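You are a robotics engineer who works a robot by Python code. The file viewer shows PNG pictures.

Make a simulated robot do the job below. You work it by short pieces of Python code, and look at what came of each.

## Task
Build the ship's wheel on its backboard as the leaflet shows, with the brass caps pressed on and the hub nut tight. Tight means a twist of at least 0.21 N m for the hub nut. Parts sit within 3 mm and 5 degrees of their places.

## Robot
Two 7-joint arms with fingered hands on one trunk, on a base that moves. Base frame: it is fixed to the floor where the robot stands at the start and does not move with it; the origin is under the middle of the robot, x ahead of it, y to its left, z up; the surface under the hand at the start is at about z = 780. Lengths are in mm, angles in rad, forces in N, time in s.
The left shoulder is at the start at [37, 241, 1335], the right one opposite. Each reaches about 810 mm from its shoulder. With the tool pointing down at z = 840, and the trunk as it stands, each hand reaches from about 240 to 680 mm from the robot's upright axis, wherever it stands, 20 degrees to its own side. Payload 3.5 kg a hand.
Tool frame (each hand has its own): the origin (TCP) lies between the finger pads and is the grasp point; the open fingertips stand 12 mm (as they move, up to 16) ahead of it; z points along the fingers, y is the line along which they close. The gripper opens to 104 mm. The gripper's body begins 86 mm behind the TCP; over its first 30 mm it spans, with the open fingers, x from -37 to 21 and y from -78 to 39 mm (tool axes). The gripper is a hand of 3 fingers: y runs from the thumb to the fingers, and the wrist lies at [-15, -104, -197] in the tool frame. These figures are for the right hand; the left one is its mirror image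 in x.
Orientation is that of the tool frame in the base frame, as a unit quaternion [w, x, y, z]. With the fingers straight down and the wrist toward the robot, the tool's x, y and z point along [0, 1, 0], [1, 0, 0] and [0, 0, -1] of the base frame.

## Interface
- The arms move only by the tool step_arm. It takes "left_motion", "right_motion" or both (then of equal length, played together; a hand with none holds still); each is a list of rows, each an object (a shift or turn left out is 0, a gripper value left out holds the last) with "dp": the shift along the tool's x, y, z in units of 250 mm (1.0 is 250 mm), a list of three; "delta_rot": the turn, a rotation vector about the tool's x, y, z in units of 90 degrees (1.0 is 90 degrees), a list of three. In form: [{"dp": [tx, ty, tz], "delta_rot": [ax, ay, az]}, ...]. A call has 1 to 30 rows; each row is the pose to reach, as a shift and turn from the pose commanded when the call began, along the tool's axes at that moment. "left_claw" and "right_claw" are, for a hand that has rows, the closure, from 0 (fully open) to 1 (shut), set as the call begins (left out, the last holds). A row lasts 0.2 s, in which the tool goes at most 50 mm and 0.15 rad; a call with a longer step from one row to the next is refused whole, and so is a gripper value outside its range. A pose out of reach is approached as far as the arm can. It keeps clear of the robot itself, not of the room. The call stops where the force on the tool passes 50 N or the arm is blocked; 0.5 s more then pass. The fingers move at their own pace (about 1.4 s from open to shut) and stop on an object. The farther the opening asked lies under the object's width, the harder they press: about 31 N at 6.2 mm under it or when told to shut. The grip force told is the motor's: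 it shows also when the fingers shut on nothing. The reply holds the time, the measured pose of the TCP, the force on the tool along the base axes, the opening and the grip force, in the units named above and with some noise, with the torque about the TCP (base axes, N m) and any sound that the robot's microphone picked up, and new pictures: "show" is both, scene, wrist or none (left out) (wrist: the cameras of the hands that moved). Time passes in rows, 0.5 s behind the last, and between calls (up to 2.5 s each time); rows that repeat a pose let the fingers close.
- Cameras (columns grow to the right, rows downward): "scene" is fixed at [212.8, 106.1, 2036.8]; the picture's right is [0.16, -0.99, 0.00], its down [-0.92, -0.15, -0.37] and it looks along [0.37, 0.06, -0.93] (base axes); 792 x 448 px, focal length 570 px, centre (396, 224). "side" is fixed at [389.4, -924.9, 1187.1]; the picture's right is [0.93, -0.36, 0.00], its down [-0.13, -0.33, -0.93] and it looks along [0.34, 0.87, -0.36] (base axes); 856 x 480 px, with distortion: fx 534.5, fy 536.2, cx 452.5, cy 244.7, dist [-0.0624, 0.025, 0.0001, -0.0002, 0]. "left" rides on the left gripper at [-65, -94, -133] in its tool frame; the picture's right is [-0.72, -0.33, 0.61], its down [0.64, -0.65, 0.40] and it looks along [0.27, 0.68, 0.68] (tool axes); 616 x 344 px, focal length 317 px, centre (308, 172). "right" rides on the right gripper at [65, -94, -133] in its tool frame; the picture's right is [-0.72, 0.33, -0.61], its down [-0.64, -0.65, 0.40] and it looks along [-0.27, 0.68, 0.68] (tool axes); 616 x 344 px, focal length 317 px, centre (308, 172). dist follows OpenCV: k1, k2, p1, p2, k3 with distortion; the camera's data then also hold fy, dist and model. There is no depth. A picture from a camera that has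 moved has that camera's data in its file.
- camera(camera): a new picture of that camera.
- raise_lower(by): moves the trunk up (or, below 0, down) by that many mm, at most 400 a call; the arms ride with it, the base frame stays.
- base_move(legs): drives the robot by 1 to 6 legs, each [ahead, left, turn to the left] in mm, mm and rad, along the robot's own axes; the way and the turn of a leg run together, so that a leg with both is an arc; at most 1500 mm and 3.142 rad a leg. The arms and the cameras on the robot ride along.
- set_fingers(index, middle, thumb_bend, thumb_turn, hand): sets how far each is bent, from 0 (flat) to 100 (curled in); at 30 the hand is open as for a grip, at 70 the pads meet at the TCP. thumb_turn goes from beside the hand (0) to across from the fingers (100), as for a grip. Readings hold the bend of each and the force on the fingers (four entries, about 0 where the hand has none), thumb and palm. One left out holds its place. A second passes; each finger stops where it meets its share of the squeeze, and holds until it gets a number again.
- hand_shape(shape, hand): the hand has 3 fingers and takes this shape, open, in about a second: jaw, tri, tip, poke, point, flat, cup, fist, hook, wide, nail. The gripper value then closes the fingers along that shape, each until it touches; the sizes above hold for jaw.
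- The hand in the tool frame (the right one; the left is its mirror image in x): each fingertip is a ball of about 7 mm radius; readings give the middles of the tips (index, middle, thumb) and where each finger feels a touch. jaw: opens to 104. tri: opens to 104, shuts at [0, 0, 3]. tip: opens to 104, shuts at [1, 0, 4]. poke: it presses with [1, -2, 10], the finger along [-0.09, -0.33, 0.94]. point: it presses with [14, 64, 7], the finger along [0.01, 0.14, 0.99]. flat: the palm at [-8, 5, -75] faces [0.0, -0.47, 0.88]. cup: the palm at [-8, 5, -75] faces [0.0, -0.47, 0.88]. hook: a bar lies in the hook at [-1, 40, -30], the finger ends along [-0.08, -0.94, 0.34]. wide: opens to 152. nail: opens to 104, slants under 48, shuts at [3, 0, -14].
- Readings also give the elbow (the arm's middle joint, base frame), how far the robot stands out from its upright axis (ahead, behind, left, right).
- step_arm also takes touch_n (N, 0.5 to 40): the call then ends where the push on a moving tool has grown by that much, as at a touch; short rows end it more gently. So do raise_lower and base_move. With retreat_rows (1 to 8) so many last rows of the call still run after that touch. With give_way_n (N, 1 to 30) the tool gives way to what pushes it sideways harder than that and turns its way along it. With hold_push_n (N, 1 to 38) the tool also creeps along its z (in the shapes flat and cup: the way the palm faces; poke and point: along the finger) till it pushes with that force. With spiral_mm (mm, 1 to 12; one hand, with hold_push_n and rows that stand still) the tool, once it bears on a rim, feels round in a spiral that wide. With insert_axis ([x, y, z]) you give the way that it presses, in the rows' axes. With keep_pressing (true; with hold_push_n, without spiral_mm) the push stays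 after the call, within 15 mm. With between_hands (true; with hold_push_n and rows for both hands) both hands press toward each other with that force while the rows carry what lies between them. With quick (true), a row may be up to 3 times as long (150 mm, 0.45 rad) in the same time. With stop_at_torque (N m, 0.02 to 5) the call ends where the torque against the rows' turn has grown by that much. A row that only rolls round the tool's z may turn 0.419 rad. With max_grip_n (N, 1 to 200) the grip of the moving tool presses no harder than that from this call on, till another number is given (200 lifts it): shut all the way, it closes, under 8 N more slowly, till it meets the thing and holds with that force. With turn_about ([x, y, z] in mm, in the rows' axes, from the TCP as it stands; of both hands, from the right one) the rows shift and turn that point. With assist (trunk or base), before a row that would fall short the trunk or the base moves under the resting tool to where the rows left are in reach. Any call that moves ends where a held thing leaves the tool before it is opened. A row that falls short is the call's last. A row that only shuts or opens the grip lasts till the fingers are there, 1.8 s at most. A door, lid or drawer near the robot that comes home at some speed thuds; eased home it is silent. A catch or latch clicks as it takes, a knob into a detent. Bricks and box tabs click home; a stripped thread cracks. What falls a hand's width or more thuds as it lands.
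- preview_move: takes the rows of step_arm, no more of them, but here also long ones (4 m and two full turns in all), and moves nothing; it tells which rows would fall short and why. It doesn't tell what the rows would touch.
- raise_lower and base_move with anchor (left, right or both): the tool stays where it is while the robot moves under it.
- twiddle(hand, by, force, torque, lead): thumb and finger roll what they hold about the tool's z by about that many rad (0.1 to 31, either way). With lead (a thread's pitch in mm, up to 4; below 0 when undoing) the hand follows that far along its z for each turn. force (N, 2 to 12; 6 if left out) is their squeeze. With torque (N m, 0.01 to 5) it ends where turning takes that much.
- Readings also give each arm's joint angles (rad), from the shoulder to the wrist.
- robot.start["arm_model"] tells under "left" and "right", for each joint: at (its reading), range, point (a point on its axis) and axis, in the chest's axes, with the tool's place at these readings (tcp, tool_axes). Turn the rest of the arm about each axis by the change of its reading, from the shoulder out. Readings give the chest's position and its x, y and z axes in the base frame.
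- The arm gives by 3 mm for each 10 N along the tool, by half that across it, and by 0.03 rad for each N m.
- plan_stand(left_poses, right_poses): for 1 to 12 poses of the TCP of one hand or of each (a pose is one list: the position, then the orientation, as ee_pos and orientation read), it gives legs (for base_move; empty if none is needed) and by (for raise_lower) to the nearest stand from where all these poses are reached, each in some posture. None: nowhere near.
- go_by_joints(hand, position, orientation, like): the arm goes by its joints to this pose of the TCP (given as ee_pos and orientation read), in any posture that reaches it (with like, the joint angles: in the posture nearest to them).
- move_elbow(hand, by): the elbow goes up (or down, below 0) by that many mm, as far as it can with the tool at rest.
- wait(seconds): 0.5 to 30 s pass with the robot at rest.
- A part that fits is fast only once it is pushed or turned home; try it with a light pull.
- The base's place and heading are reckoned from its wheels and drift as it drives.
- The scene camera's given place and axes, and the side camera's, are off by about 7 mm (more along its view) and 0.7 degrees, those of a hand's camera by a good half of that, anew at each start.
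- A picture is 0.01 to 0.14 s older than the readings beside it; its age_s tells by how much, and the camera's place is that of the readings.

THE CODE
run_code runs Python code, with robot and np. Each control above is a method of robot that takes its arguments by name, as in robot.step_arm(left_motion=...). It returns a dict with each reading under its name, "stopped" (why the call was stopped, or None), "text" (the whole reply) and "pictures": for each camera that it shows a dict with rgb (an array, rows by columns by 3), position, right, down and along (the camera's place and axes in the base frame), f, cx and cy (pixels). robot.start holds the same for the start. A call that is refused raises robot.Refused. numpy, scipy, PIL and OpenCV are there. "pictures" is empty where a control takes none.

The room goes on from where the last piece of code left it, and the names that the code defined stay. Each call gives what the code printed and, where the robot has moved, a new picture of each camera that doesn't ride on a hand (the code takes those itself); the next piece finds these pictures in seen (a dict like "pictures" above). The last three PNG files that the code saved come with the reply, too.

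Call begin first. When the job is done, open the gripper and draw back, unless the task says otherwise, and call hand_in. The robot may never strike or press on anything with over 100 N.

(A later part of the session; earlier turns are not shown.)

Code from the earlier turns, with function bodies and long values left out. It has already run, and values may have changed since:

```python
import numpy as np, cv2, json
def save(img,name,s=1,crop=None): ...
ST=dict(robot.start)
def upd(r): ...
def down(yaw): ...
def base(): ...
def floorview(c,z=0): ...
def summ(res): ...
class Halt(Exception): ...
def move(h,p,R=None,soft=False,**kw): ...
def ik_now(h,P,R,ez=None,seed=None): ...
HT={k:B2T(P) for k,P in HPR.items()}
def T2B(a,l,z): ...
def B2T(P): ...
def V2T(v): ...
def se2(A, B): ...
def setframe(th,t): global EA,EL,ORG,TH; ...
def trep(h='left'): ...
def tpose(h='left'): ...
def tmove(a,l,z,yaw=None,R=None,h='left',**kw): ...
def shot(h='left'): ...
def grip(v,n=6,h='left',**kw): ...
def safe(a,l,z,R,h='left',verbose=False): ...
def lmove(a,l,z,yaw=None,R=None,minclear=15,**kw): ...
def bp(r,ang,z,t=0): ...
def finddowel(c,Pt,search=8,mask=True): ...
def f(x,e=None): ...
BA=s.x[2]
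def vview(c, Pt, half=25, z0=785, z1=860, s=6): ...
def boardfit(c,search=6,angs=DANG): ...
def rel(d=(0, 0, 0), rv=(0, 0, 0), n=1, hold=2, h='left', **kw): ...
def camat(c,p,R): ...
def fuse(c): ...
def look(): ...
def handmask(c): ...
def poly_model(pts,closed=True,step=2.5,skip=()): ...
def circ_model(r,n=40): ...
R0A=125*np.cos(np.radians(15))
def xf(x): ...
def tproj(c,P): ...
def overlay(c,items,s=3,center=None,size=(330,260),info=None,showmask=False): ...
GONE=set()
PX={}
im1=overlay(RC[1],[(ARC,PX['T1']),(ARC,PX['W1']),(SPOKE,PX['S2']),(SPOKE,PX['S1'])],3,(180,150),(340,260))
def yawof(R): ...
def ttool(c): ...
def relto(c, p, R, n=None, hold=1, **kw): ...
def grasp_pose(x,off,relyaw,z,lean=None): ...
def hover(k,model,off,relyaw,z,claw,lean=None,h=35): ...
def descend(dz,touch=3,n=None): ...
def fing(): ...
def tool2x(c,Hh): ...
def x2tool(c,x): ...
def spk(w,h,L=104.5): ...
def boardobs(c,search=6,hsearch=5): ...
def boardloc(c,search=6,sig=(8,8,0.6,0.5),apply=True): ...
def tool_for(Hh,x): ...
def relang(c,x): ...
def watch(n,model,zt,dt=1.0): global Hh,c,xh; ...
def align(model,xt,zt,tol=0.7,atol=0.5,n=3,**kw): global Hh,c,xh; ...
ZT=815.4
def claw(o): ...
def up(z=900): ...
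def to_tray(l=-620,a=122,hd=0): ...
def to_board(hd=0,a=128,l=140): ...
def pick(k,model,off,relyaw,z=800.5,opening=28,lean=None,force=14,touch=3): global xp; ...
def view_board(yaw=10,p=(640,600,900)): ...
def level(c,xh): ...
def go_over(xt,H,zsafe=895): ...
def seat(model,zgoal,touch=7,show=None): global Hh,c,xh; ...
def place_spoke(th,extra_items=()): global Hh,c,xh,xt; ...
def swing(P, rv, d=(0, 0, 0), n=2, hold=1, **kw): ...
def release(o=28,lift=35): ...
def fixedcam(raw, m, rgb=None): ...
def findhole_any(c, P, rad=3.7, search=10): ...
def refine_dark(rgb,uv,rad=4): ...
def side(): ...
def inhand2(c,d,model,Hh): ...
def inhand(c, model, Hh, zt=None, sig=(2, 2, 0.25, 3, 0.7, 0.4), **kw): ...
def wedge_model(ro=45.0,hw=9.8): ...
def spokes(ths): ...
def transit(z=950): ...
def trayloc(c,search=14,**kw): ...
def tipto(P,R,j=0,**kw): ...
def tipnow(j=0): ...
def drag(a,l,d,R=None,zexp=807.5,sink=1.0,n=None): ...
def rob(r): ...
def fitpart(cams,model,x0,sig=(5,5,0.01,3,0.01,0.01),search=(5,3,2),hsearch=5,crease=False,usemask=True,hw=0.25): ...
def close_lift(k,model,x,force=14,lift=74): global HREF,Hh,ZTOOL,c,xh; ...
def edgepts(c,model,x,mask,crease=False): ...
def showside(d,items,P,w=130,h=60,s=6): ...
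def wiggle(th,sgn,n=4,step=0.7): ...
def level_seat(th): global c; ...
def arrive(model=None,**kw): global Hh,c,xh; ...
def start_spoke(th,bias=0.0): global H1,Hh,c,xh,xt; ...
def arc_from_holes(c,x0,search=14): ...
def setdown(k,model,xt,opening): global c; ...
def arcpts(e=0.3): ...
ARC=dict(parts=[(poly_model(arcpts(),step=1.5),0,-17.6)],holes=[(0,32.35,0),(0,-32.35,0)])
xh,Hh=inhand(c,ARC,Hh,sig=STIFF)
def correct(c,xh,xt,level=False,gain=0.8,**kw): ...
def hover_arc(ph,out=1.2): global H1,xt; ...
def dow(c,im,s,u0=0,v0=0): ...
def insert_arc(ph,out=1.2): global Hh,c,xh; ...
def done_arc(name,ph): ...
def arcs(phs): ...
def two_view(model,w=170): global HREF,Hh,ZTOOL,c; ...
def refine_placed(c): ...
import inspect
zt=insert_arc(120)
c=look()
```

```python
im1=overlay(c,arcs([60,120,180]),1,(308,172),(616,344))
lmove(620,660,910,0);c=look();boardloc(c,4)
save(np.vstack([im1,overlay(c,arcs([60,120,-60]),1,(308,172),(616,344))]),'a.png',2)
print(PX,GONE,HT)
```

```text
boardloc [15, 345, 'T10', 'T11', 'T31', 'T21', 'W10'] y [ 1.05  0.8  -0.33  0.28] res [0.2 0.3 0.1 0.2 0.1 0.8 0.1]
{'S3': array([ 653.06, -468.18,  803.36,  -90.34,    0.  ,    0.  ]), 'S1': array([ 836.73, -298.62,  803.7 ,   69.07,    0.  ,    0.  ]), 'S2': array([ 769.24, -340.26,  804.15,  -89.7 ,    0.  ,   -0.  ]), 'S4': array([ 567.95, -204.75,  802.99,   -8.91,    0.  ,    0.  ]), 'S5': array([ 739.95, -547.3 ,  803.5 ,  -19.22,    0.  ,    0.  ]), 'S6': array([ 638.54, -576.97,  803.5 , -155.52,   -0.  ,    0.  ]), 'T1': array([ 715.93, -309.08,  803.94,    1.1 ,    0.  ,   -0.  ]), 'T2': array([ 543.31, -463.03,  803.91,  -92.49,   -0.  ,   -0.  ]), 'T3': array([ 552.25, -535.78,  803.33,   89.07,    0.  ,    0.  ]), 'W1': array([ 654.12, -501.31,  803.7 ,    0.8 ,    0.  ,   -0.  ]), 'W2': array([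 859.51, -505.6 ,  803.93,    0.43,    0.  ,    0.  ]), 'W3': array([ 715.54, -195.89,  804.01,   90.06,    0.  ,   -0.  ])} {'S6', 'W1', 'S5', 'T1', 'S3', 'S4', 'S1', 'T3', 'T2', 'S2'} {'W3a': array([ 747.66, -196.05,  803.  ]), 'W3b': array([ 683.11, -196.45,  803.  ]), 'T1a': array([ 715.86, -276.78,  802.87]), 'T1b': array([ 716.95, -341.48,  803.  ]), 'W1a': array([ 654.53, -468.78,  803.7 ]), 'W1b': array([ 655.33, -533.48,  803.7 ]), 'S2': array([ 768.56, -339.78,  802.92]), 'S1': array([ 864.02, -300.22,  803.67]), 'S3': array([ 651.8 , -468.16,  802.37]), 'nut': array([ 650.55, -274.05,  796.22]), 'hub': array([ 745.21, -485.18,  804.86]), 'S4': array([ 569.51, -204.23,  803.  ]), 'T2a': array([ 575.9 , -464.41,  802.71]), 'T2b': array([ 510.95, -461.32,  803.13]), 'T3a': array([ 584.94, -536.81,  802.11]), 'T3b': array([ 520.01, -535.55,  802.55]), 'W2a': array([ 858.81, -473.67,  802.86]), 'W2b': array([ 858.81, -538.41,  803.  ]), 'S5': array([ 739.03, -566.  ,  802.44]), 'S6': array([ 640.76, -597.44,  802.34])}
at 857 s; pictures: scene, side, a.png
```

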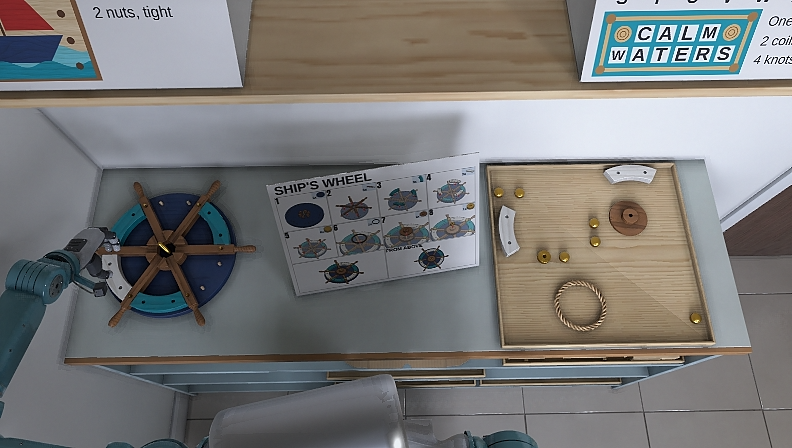

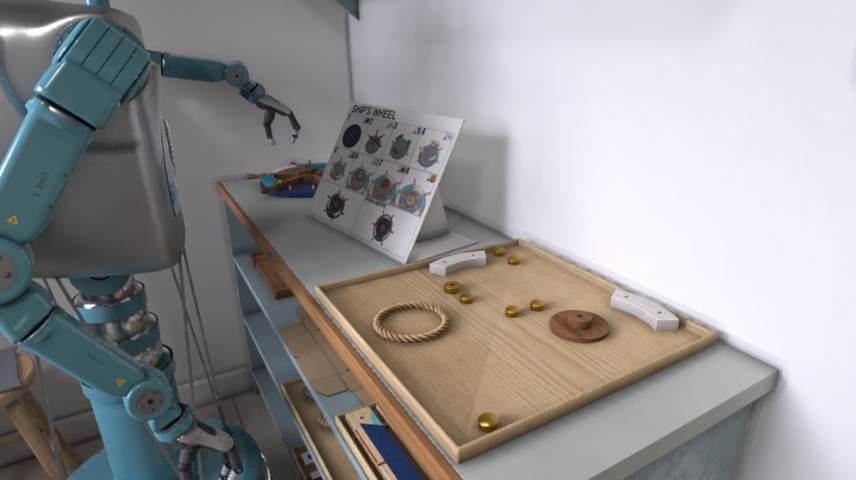

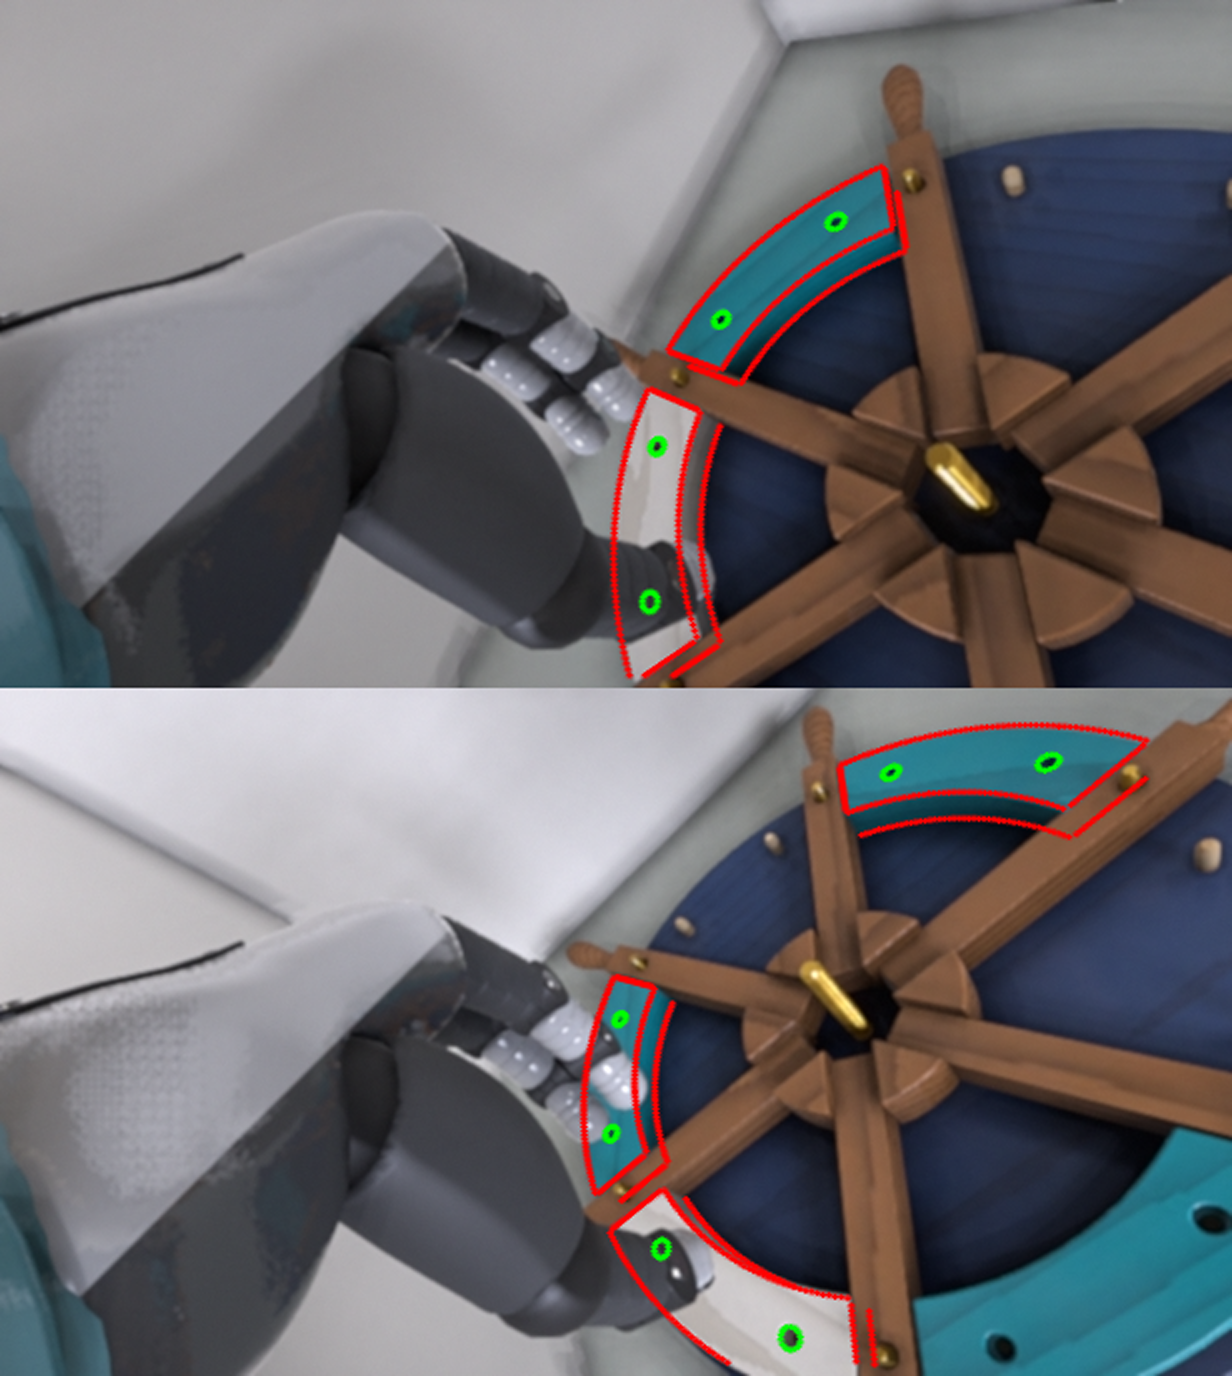

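```python
P=bp(125,-120,815)
for yaw in (-120,60): 
    for z in (815,850,900): print(yaw,z,safe(P[0],P[1],z,down(yaw)))
```

```text
-120 815 (True, 'table', 83, array([ 1.3 ,  0.82, -1.34,  1.07,  1.97, -1.57, -1.93]))
-120 850 (True, 'table', 118, array([ 1.35,  0.86, -1.31,  1.14,  1.98, -1.62, -1.86]))
-120 900 (True, 'lwall', 117, array([ 1.42,  0.89, -1.26,  1.21,  2.  , -1.7 , -1.78]))
60 815 (True, 'leaf', 45, array([ 1.13,  0.9 , -1.33,  1.93,  0.57, -1.77,  2.02]))
60 850 (True, 'leaf', 55, array([ 1.19,  0.92, -1.3 ,  1.98,  0.63, -1.83,  1.99]))
60 900 (True, 'leaf', 73, array([ 1.28,  0.94, -1.25,  2.04,  0.72, -1.93,  1.96]))
at 857 s; pictures: none, as the robot has not moved
```

```python
to_tray();lmove(720,-420,910,0,hold=2);c=look();trayloc(c);c=look();trayloc(c,5)
PX['W2']=arc_from_holes(c,PX['W2'],6)
save(overlay(c,[(ARC,PX['W2'])],2,(308,172),(616,344)),'a.png')
for yaw in (30,45,60,90): print(yaw,safe(*(np.array([715.5,-167,807])-down(yaw)@np.array([-14,63,0])),down(yaw)))
print(safe(715.5,-222,800.8,down(90)),base())
```

```text
base [ 131.09 -617.93    1.28] None 
trayloc ['hub', 'W2a', 'W2b'] shift [-4.66  1.93] dth -0.63 res 0.42
trayloc ['hub', 'W2a', 'W2b'] shift [ 0.2  -0.04] dth 0.01 res 0.42
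hole distance 64.6
[ 858.1  -506.01  803.93    0.65] 143 2 0.29
30 (True, 'leaf', 42, array([ 1.12,  1.18, -1.33,  1.76,  0.62, -1.05,  1.34]))
45 (True, 'leaf', 51, array([ 1.14,  1.06, -1.32,  1.73,  0.58, -1.3 ,  1.59]))
60 (True, 'leaf', 59, array([ 1.15,  0.92, -1.29,  1.63,  0.58, -1.52,  1.78]))
90 (True, 'leaf', 72, array([ 1.21,  0.62, -1.21,  1.22,  0.6 , -1.79,  2.05]))
(True, 'leaf', 67, array([ 1.23,  0.58, -1.21,  1.1 ,  0.59, -1.73,  2.01])) [ 136.98 -628.22    1.9 ]
at 865 s; pictures: scene, side, a.png
```

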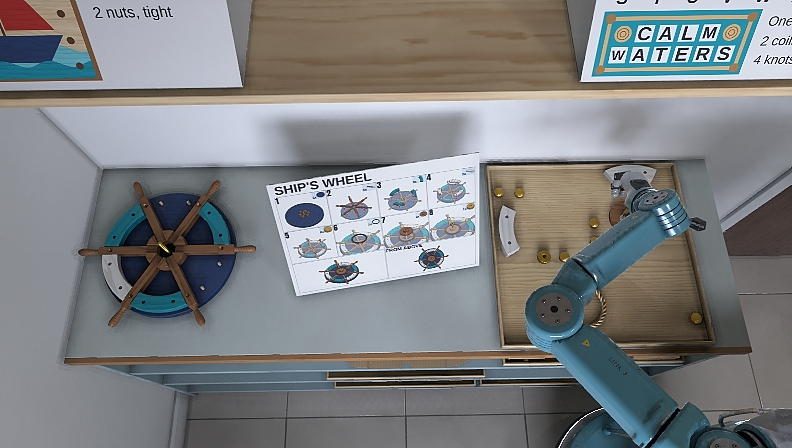

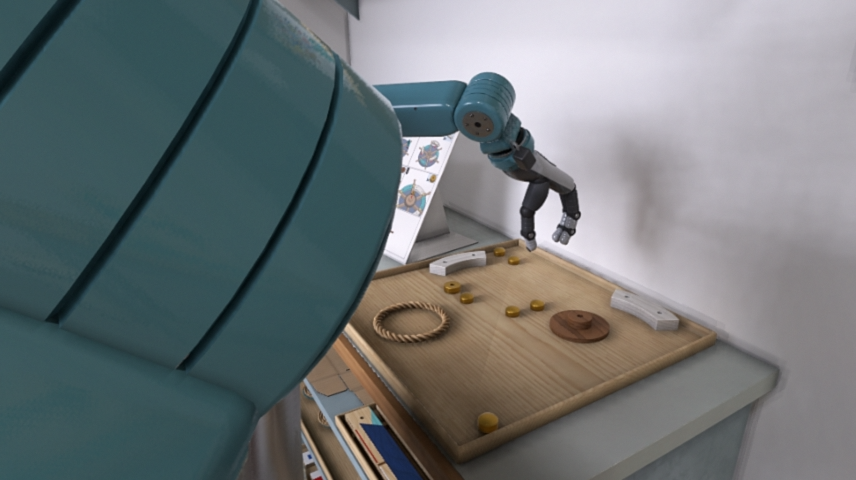

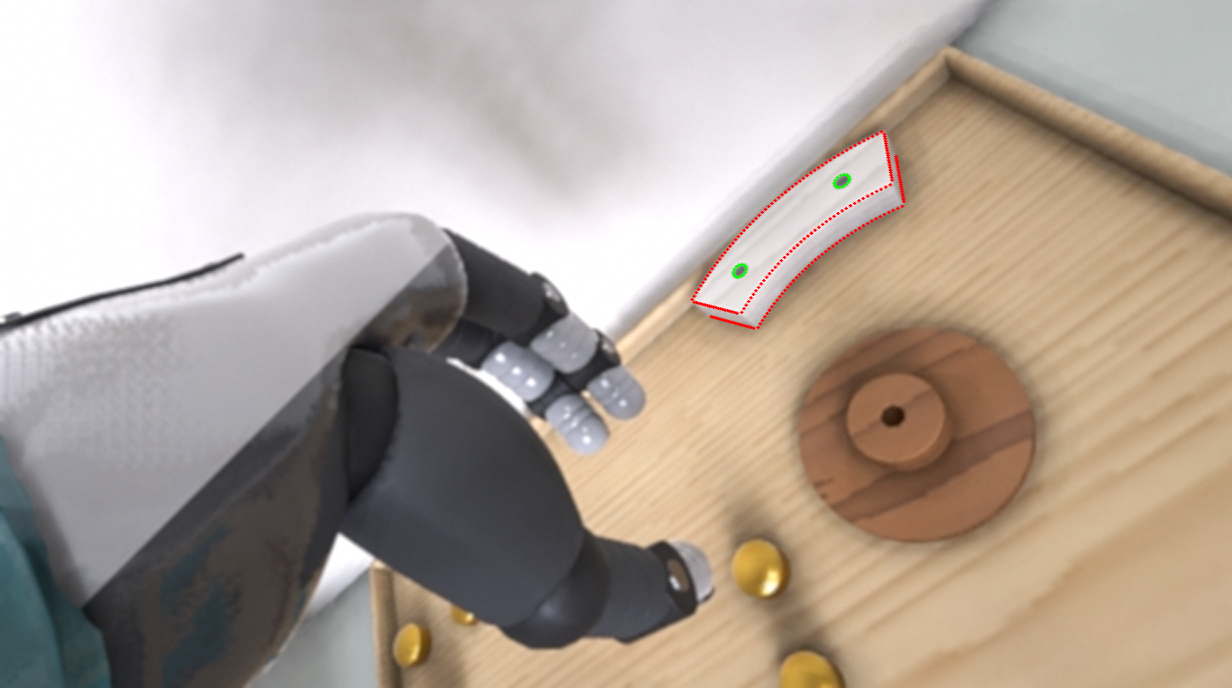

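```python
P=ARC['parts'][0][0][0];print(P.min(0),P.max(0),R0A)
upd(robot.hand_shape(shape='point',hand='left'));print(ST['left_fingertips'])
ao=PX['W2'][0]+P[:,0].max();print(ao)
drag(ao+7.5,PX['W2'][1],(-37,0),zexp=808,sink=-0.3)
lmove(720,-420,910,0,hold=2);c=look();save(c['rgb'],'a.png',2)
```

```text
[-21.92 -61.03] [20.96 61.03] 120.74072828613355
[[-14.6, 65.8, -0.5], [10.3, -7.1, -54.9], [-18.2, 33.6, -27.5]]
879.05347973177
tip [ 885.15 -506.26  821.02]
down True [ 885.45 -504.56  805.6 ] [ 0.26 -0.25  0.8 ] [0.4, 0.1, 0.0, 0.0, 0.1, 0.0]
drag False [ 849.71 -504.86  806.1 ] [-0.02 -0.1   0.5 ]
at 877 s; pictures: scene, side, a.png
```

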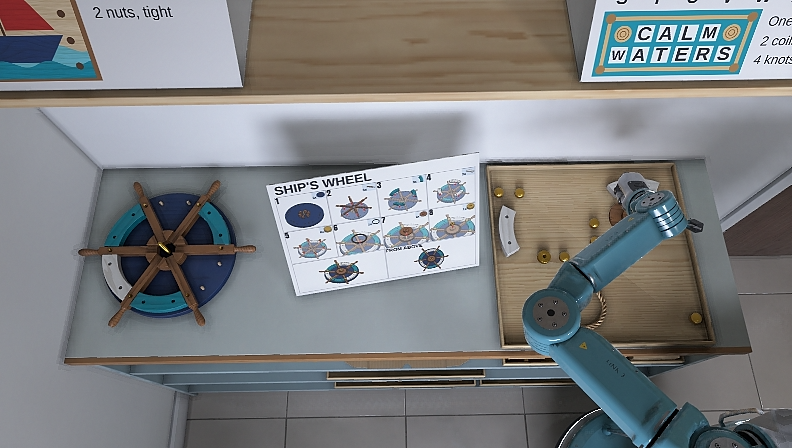

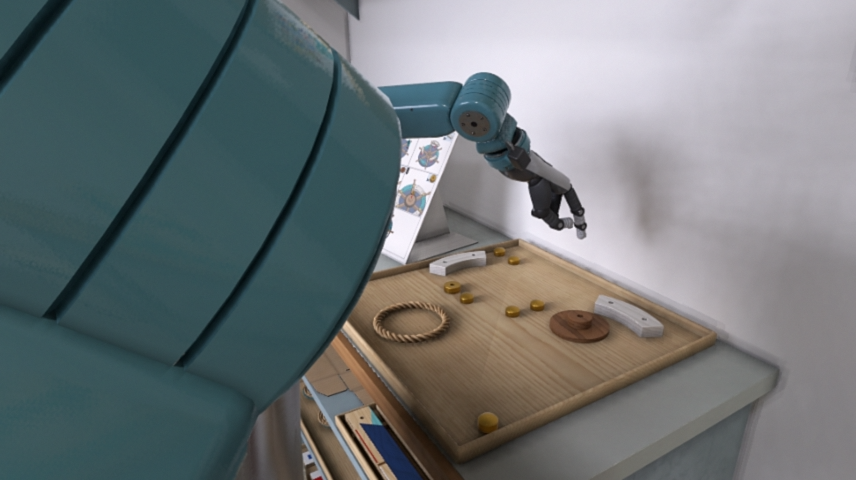

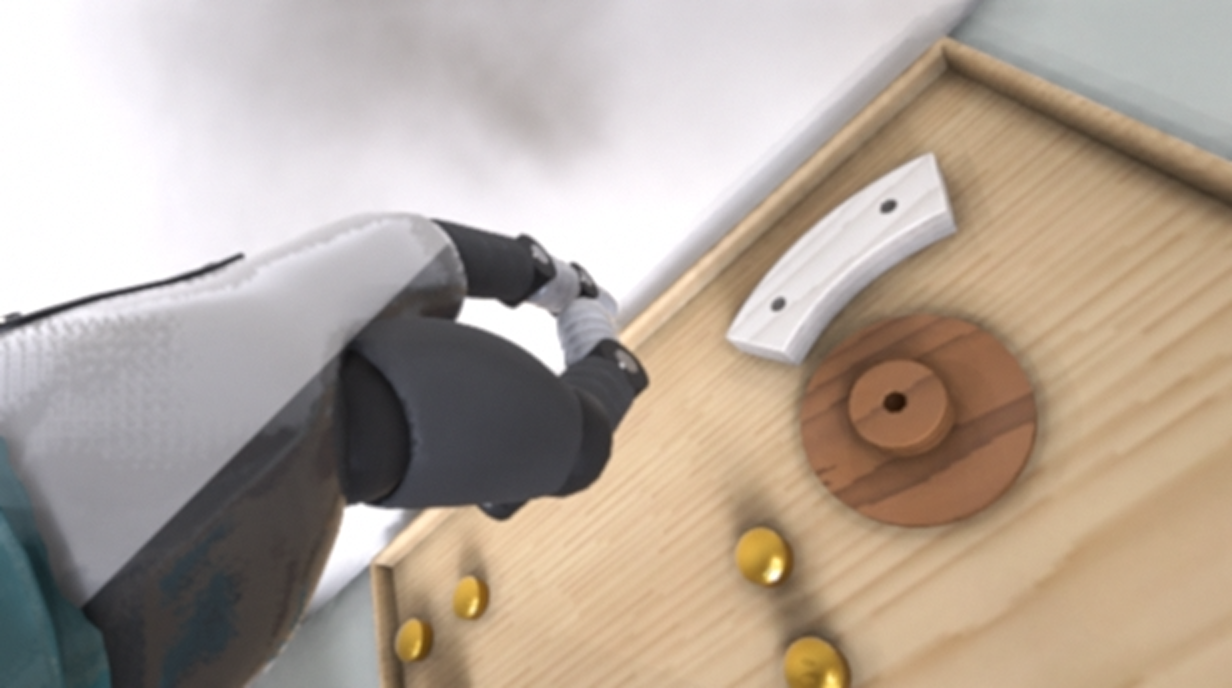

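```python
def setarc(k,c,x0,search=14):
    x=arc_from_holes(c,x0,search);PX[k]=x;o,R=xf(x)
    HT[k+'a']=o+R@ARC['holes'][0];HT[k+'b']=o+R@ARC['holes'][1];return x
x0=PX['W2'].copy();x0[0]-=36;setarc('W2',c,x0)
lmove(690,-330,910,50);lmove(640,-240,900,75,hold=2);c=look()
x=arc_from_holes(c,PX['W3'],9);print(x-PX['W3']);PX['W3']=x
save(overlay(c,[(ARC,x)],2,(308,172),(616,344)),'a.png')
```

```text
hole distance 64.5
[ 820.58 -506.86  803.93    2.17] 143 2 0.27
hole distance 64.3
[ 710.84 -198.24  804.01 -269.02] 143 2 0.3
[  -4.69   -2.36    0.   -359.08   -0.      0.  ]
at 881 s; pictures: scene, side, a.png
```

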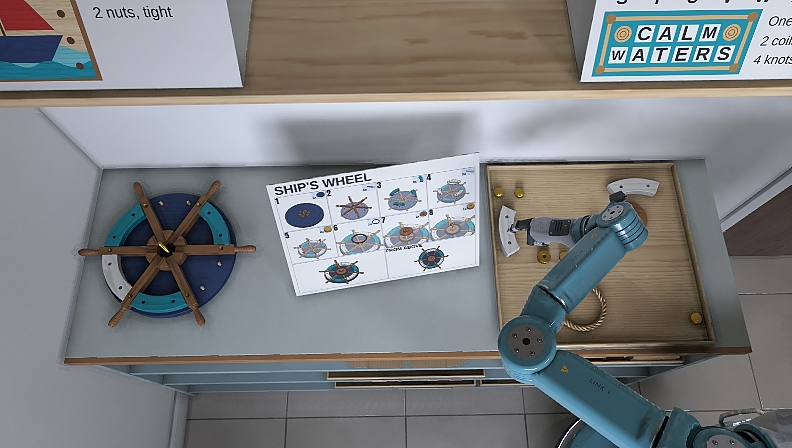

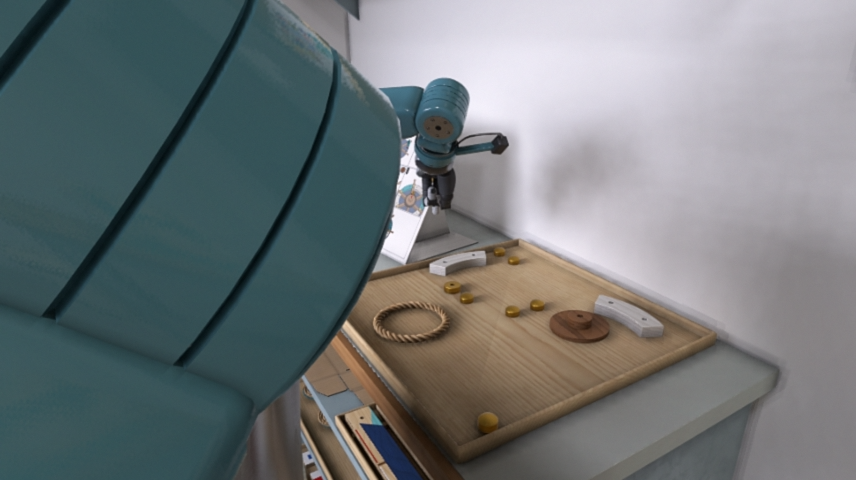

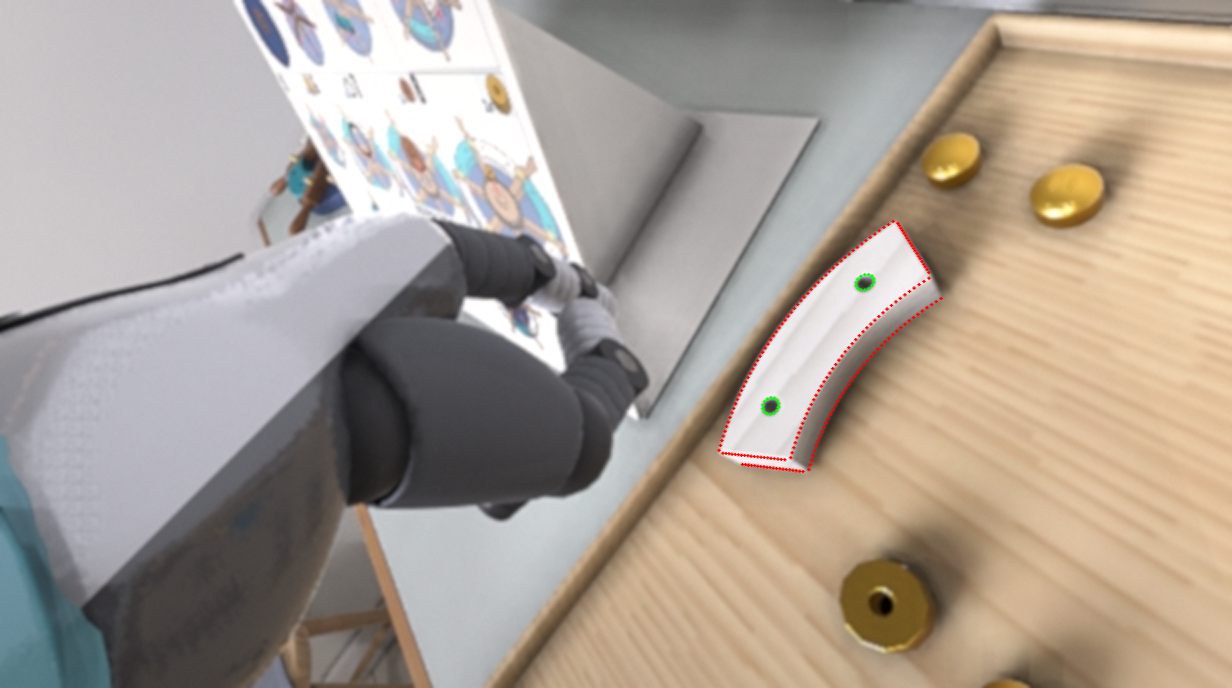

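```python
trayloc(c,9);x=arc_from_holes(c,PX['W3'],9);x[3]%=360;PX['W3']=x
lo=x[1]+20.96
drag(x[0],lo+7.5,(0,-30),R=down(75),zexp=807,sink=-0.3)
lmove(640,-260,900,75,hold=2);c=look();x0=x.copy();x0[1]-=29;x=setarc('W3',c,x0);PX['W3'][3]%=360
save(overlay(c,[(ARC,x)],2,(308,172),(616,344)),'a.png')
```

```text
trayloc ['W3a', 'W3b', 'nut'] shift [-4.82 -2.02] dth 1.03 res 0.43
hole distance 64.3
[ 715.71 -196.37  804.01   89.95] 143 2 0.3
tip [ 716.39 -167.69  820.47]
down True [ 717.84 -168.59  804.53] [-0.84  0.37  0.5 ] [1.0, 0.0, 0.0, 0.0, 0.0, 0.0]
drag False [ 716.74 -197.34  805.4 ] [-1.   0.1 -0.4]
hole distance 64.5
[ 715.57 -227.4   804.01   89.87] 141 2 0.19
at 890 s; pictures: scene, side, a.png
```

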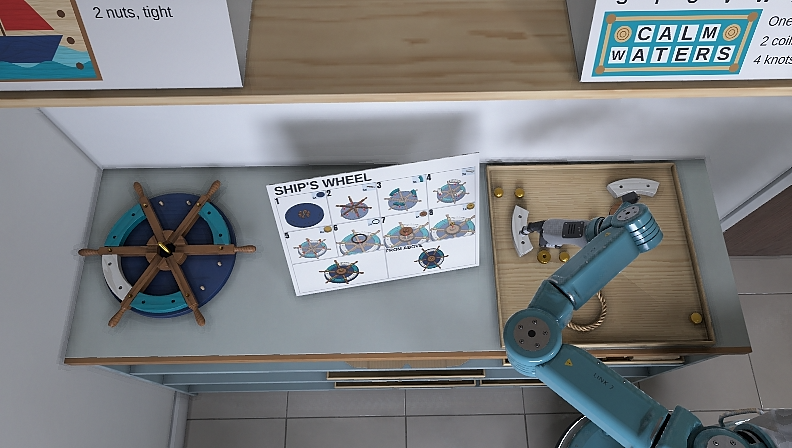

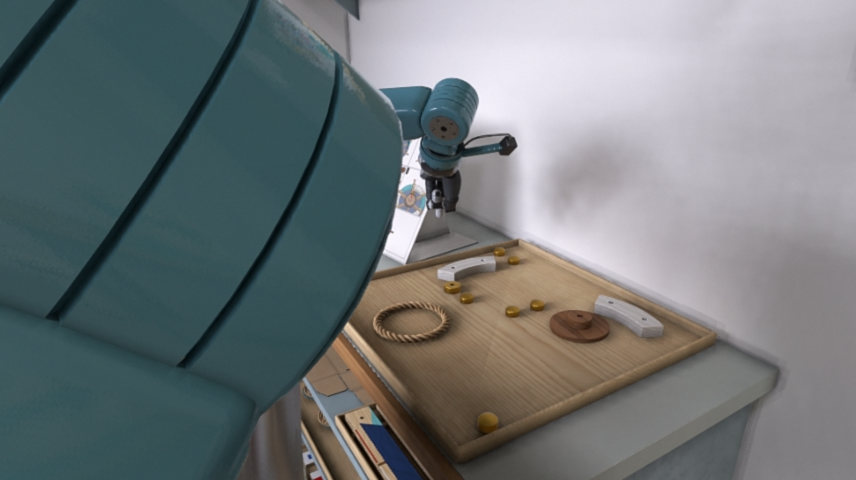

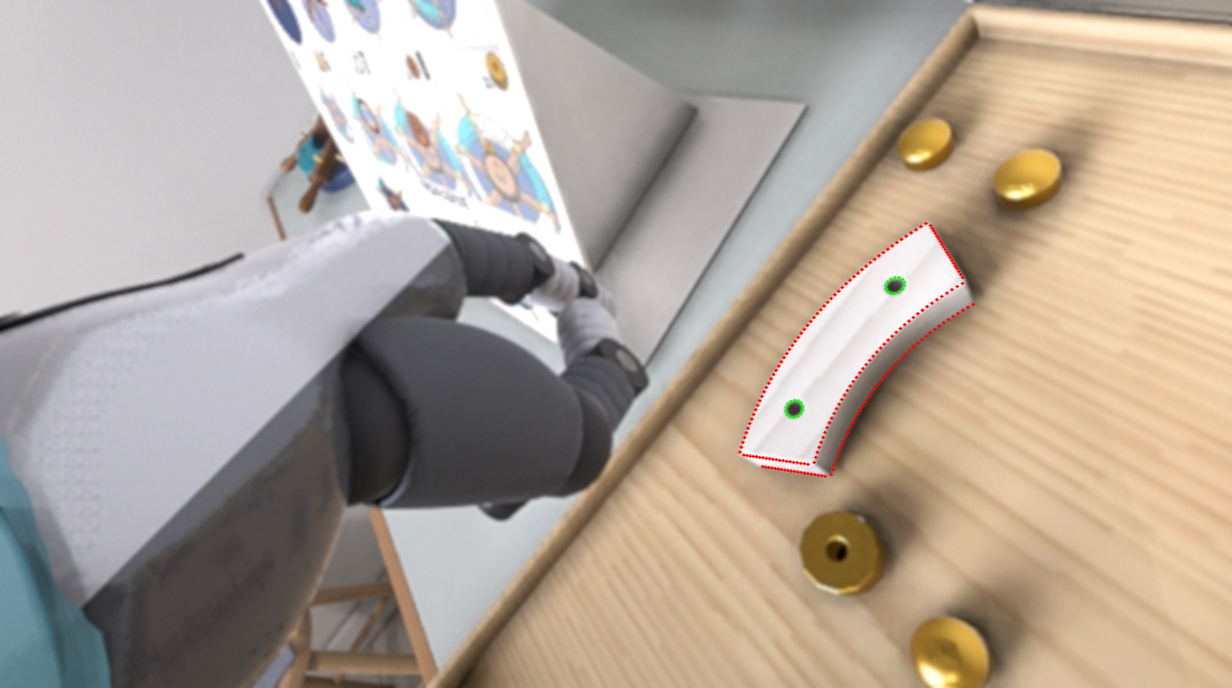

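```python
CAPV=[c]
upd(robot.hand_shape(shape='jaw',hand='left'))
pick('W3',ARC,(4.25,0),0,z=800.8,opening=42,force=16);trep()
```

```text
fit W3 [ 716.04 -227.77  804.01   89.87] d [ 0.47 -0.37 -0.   -0.  ] 103 1 0.27
tips [[-5.5, 21.2, 4.3], [10.9, 20.9, 2.2], [-0.8, -21.9, 3.7]] ff [10.2, 3.9, 0.0, 0.0, 14.0, 0.0] open 29.3 grip 15.8
gripped [ 715.84 -228.54  804.01   90.13   -0.01   -0.  ] 64 0.16
inhand [ 716.23 -228.46  879.29   89.84    0.09    0.03] ne 64 nh 1 rms 0.36
tips [[-5.5, 21.2, 4.3], [10.9, 20.9, 2.2], [-0.8, -21.9, 3.7]] ff [10.1, 3.8, 0.0, 0.0, 14.0, 0.0] open 28.8 grip 15.7
rel [ 0.83 -5.5  -4.11 -0.18  0.26 -0.16]
p [ 716.74 -223.14  874.8 ] yaw 90.0 z [ 0. -0. -1.] F [ 0.49 -0.1   0.2 ] T [0.   0.01 0.02] open 28.8 grip 15.7 elb [ 449. -206. 1087.]
at 900 s; pictures: scene, side, a.png
```

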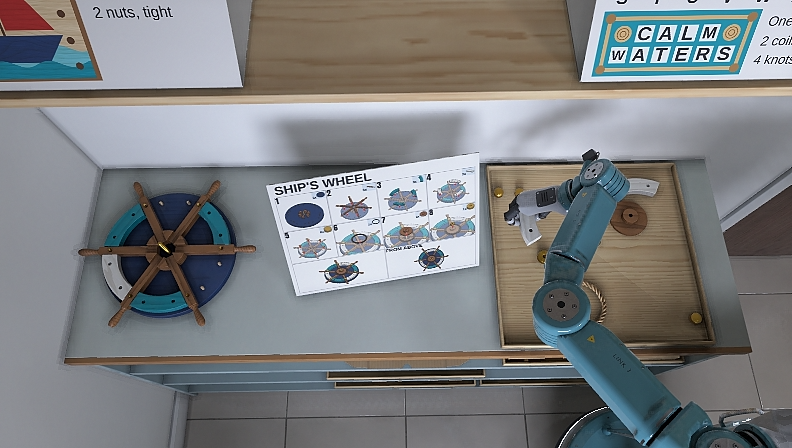

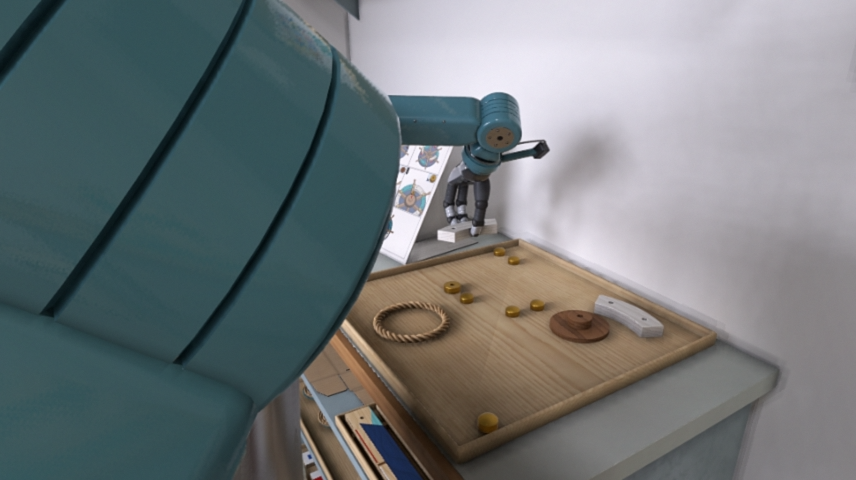

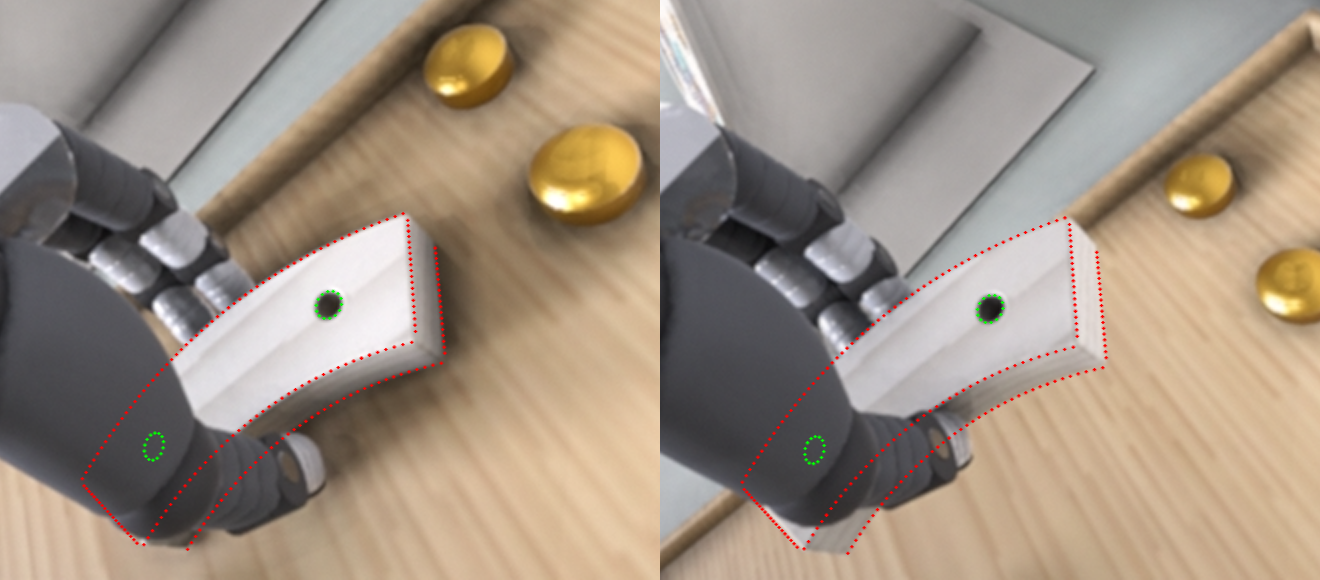

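```python
lmove(680,-380,890,30);lmove(620,-460,880,-30);lmove(620,-460,880,-80,hold=2)
im=two_view(ARC);save(im,'b.png')
up(930);to_board();arrive(ARC);refine_placed(c);print(trep(),base(),xh)
save(overlay(c,[(ARC,xh)]+arcs([-60,60,180]),1,(308,172),(616,344)),'a.png')
```

```text
two views [ 621.66 -454.08  882.3   -79.86    0.18    0.15] [65, 125] 0.65
[ 0.76 -4.43 -2.03  0.23  0.5   0.35]
base [125.   145.64  -0.44] None 
boardloc [15, 225, 255, 345, 'T10', 'T11'] y [-1.25  2.13  0.15 -0.07] res [0.  0.1 0.2 0.1 0.1 0. ]
inhand [632.39 593.6  902.94   9.92   0.51   0.47] ne 69 nh 1 rms 0.44
boardloc [15, 225, 255, 345] y [-0.01 -0.   -0.   -0.  ] res [0.  0.1 0.2 0.1]
p [640.14 595.71 901.4 ] yaw 9.8 z [-0. -0. -1.] F [ 0.61  0.49 -0.5 ] T [-0.02 -0.05  0.01] open 28.2 grip 15.8 elb [ 274.  678. 1149.]
None [126.87 142.88  -0.37] [632.39 593.6  902.94   9.92   0.51   0.47]
at 917 s; pictures: scene, side, b.png, a.png
```

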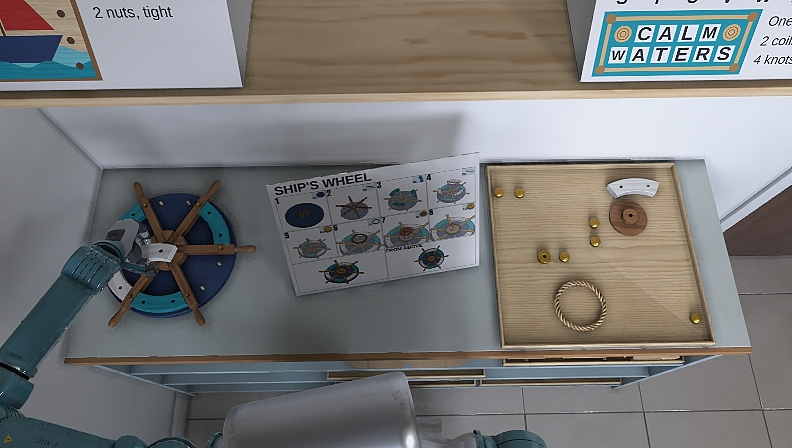

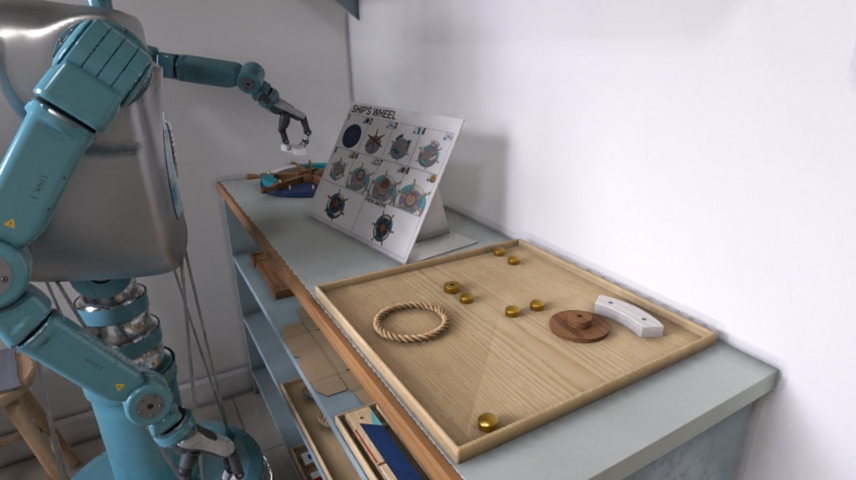

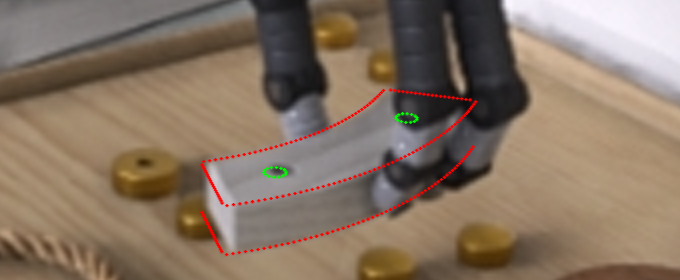

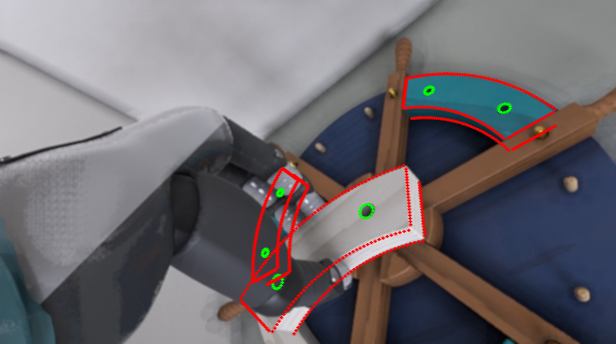

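```python
lmove(620,540,900,-55);e=hover_arc(-120);print(trep())
save(overlay(c,[(ARC,xh),(ARC,np.r_[bp(R0A,-120,ZT),-120+BA])]+arcs([-60,180]),2,(308,172),(616,344)),'a.png')
```

```text
boardloc ['T30'] y [ 2.44  0.44 -0.    0.  ] res [0.]
inhand [ 611.06  481.6   838.44 -120.69   -0.23   -0.12] ne 69 nh 1 rms 0.42
boardloc ['T30'] y [-1.21 -0.07  0.   -0.  ] res [0.]
inhand [ 612.13  481.85  840.26 -120.13   -0.18   -0.04] ne 69 nh 1 rms 0.43
boardloc ['T30'] y [ 0.21 -0.55  0.    0.  ] res [0.]
inhand [ 613.35  482.06  840.34 -120.07   -0.16   -0.01] ne 69 nh 1 rms 0.42
aligned [ 0.27 -0.1   0.94 -0.05]
p [610.55 474.05 837.8 ] yaw -119.7 z [-0.01  0.   -1.  ] F [-0.27 -0.86  0.6 ] T [0.   0.02 0.  ] open 28.0 grip 16.0 elb [ 408.  593. 1098.]
None
at 923 s; pictures: scene, side, a.png
```

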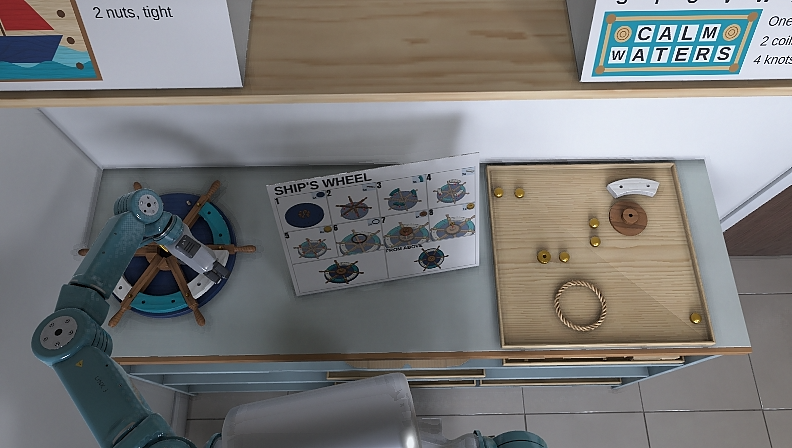

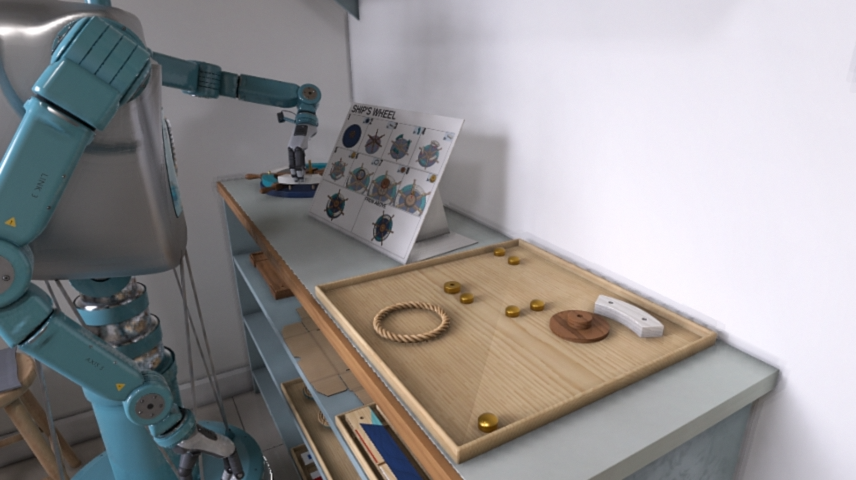

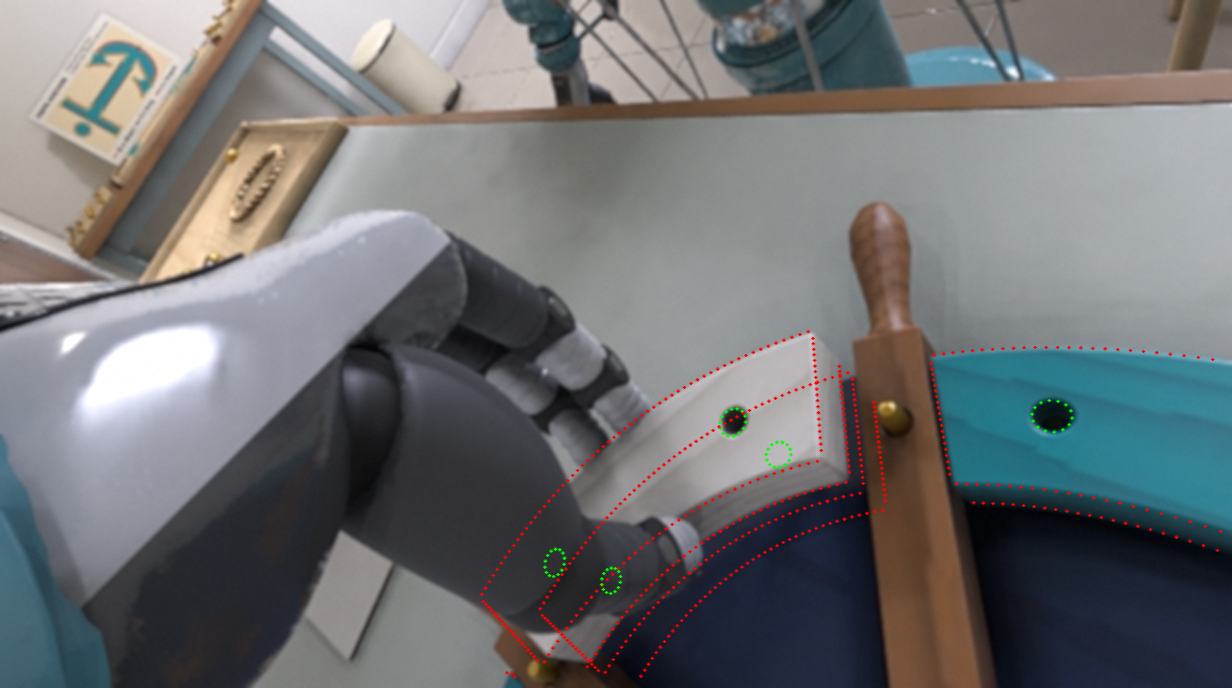

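```python
zt=insert_arc(-120);print(zt,trep())
```

```text
boardloc ['T30'] y [-0. -0.  0.  0.] res [0.]
inhand [ 613.34  482.05  840.34 -120.07   -0.16   -0.01] ne 69 nh 1 rms 0.42
aligned [ 0.27 -0.11  0.94 -0.05]
force [0.45 0.48 2.52]
boardloc ['T30'] y [-0.56  0.16  0.   -0.  ] res [0.]
inhand [ 612.54  483.6   830.52 -117.83   -0.27   -0.02] ne 72 nh 1 rms 0.62
[-0.62 -7.54 -1.97 -0.26  0.54  0.36] [-2.16 -7.77 -1.99  1.95  0.5   0.33]
p [610.35 475.67 828.4 ] yaw -119.7 z [-0.01  0.   -1.  ] F [ 0.08 -0.12  2.2 ] T [0.03 0.   0.06] open 28.0 grip 16.0 elb [ 409.  593. 1095.]
None None
at 925 s; pictures: scene, side, a.png
```

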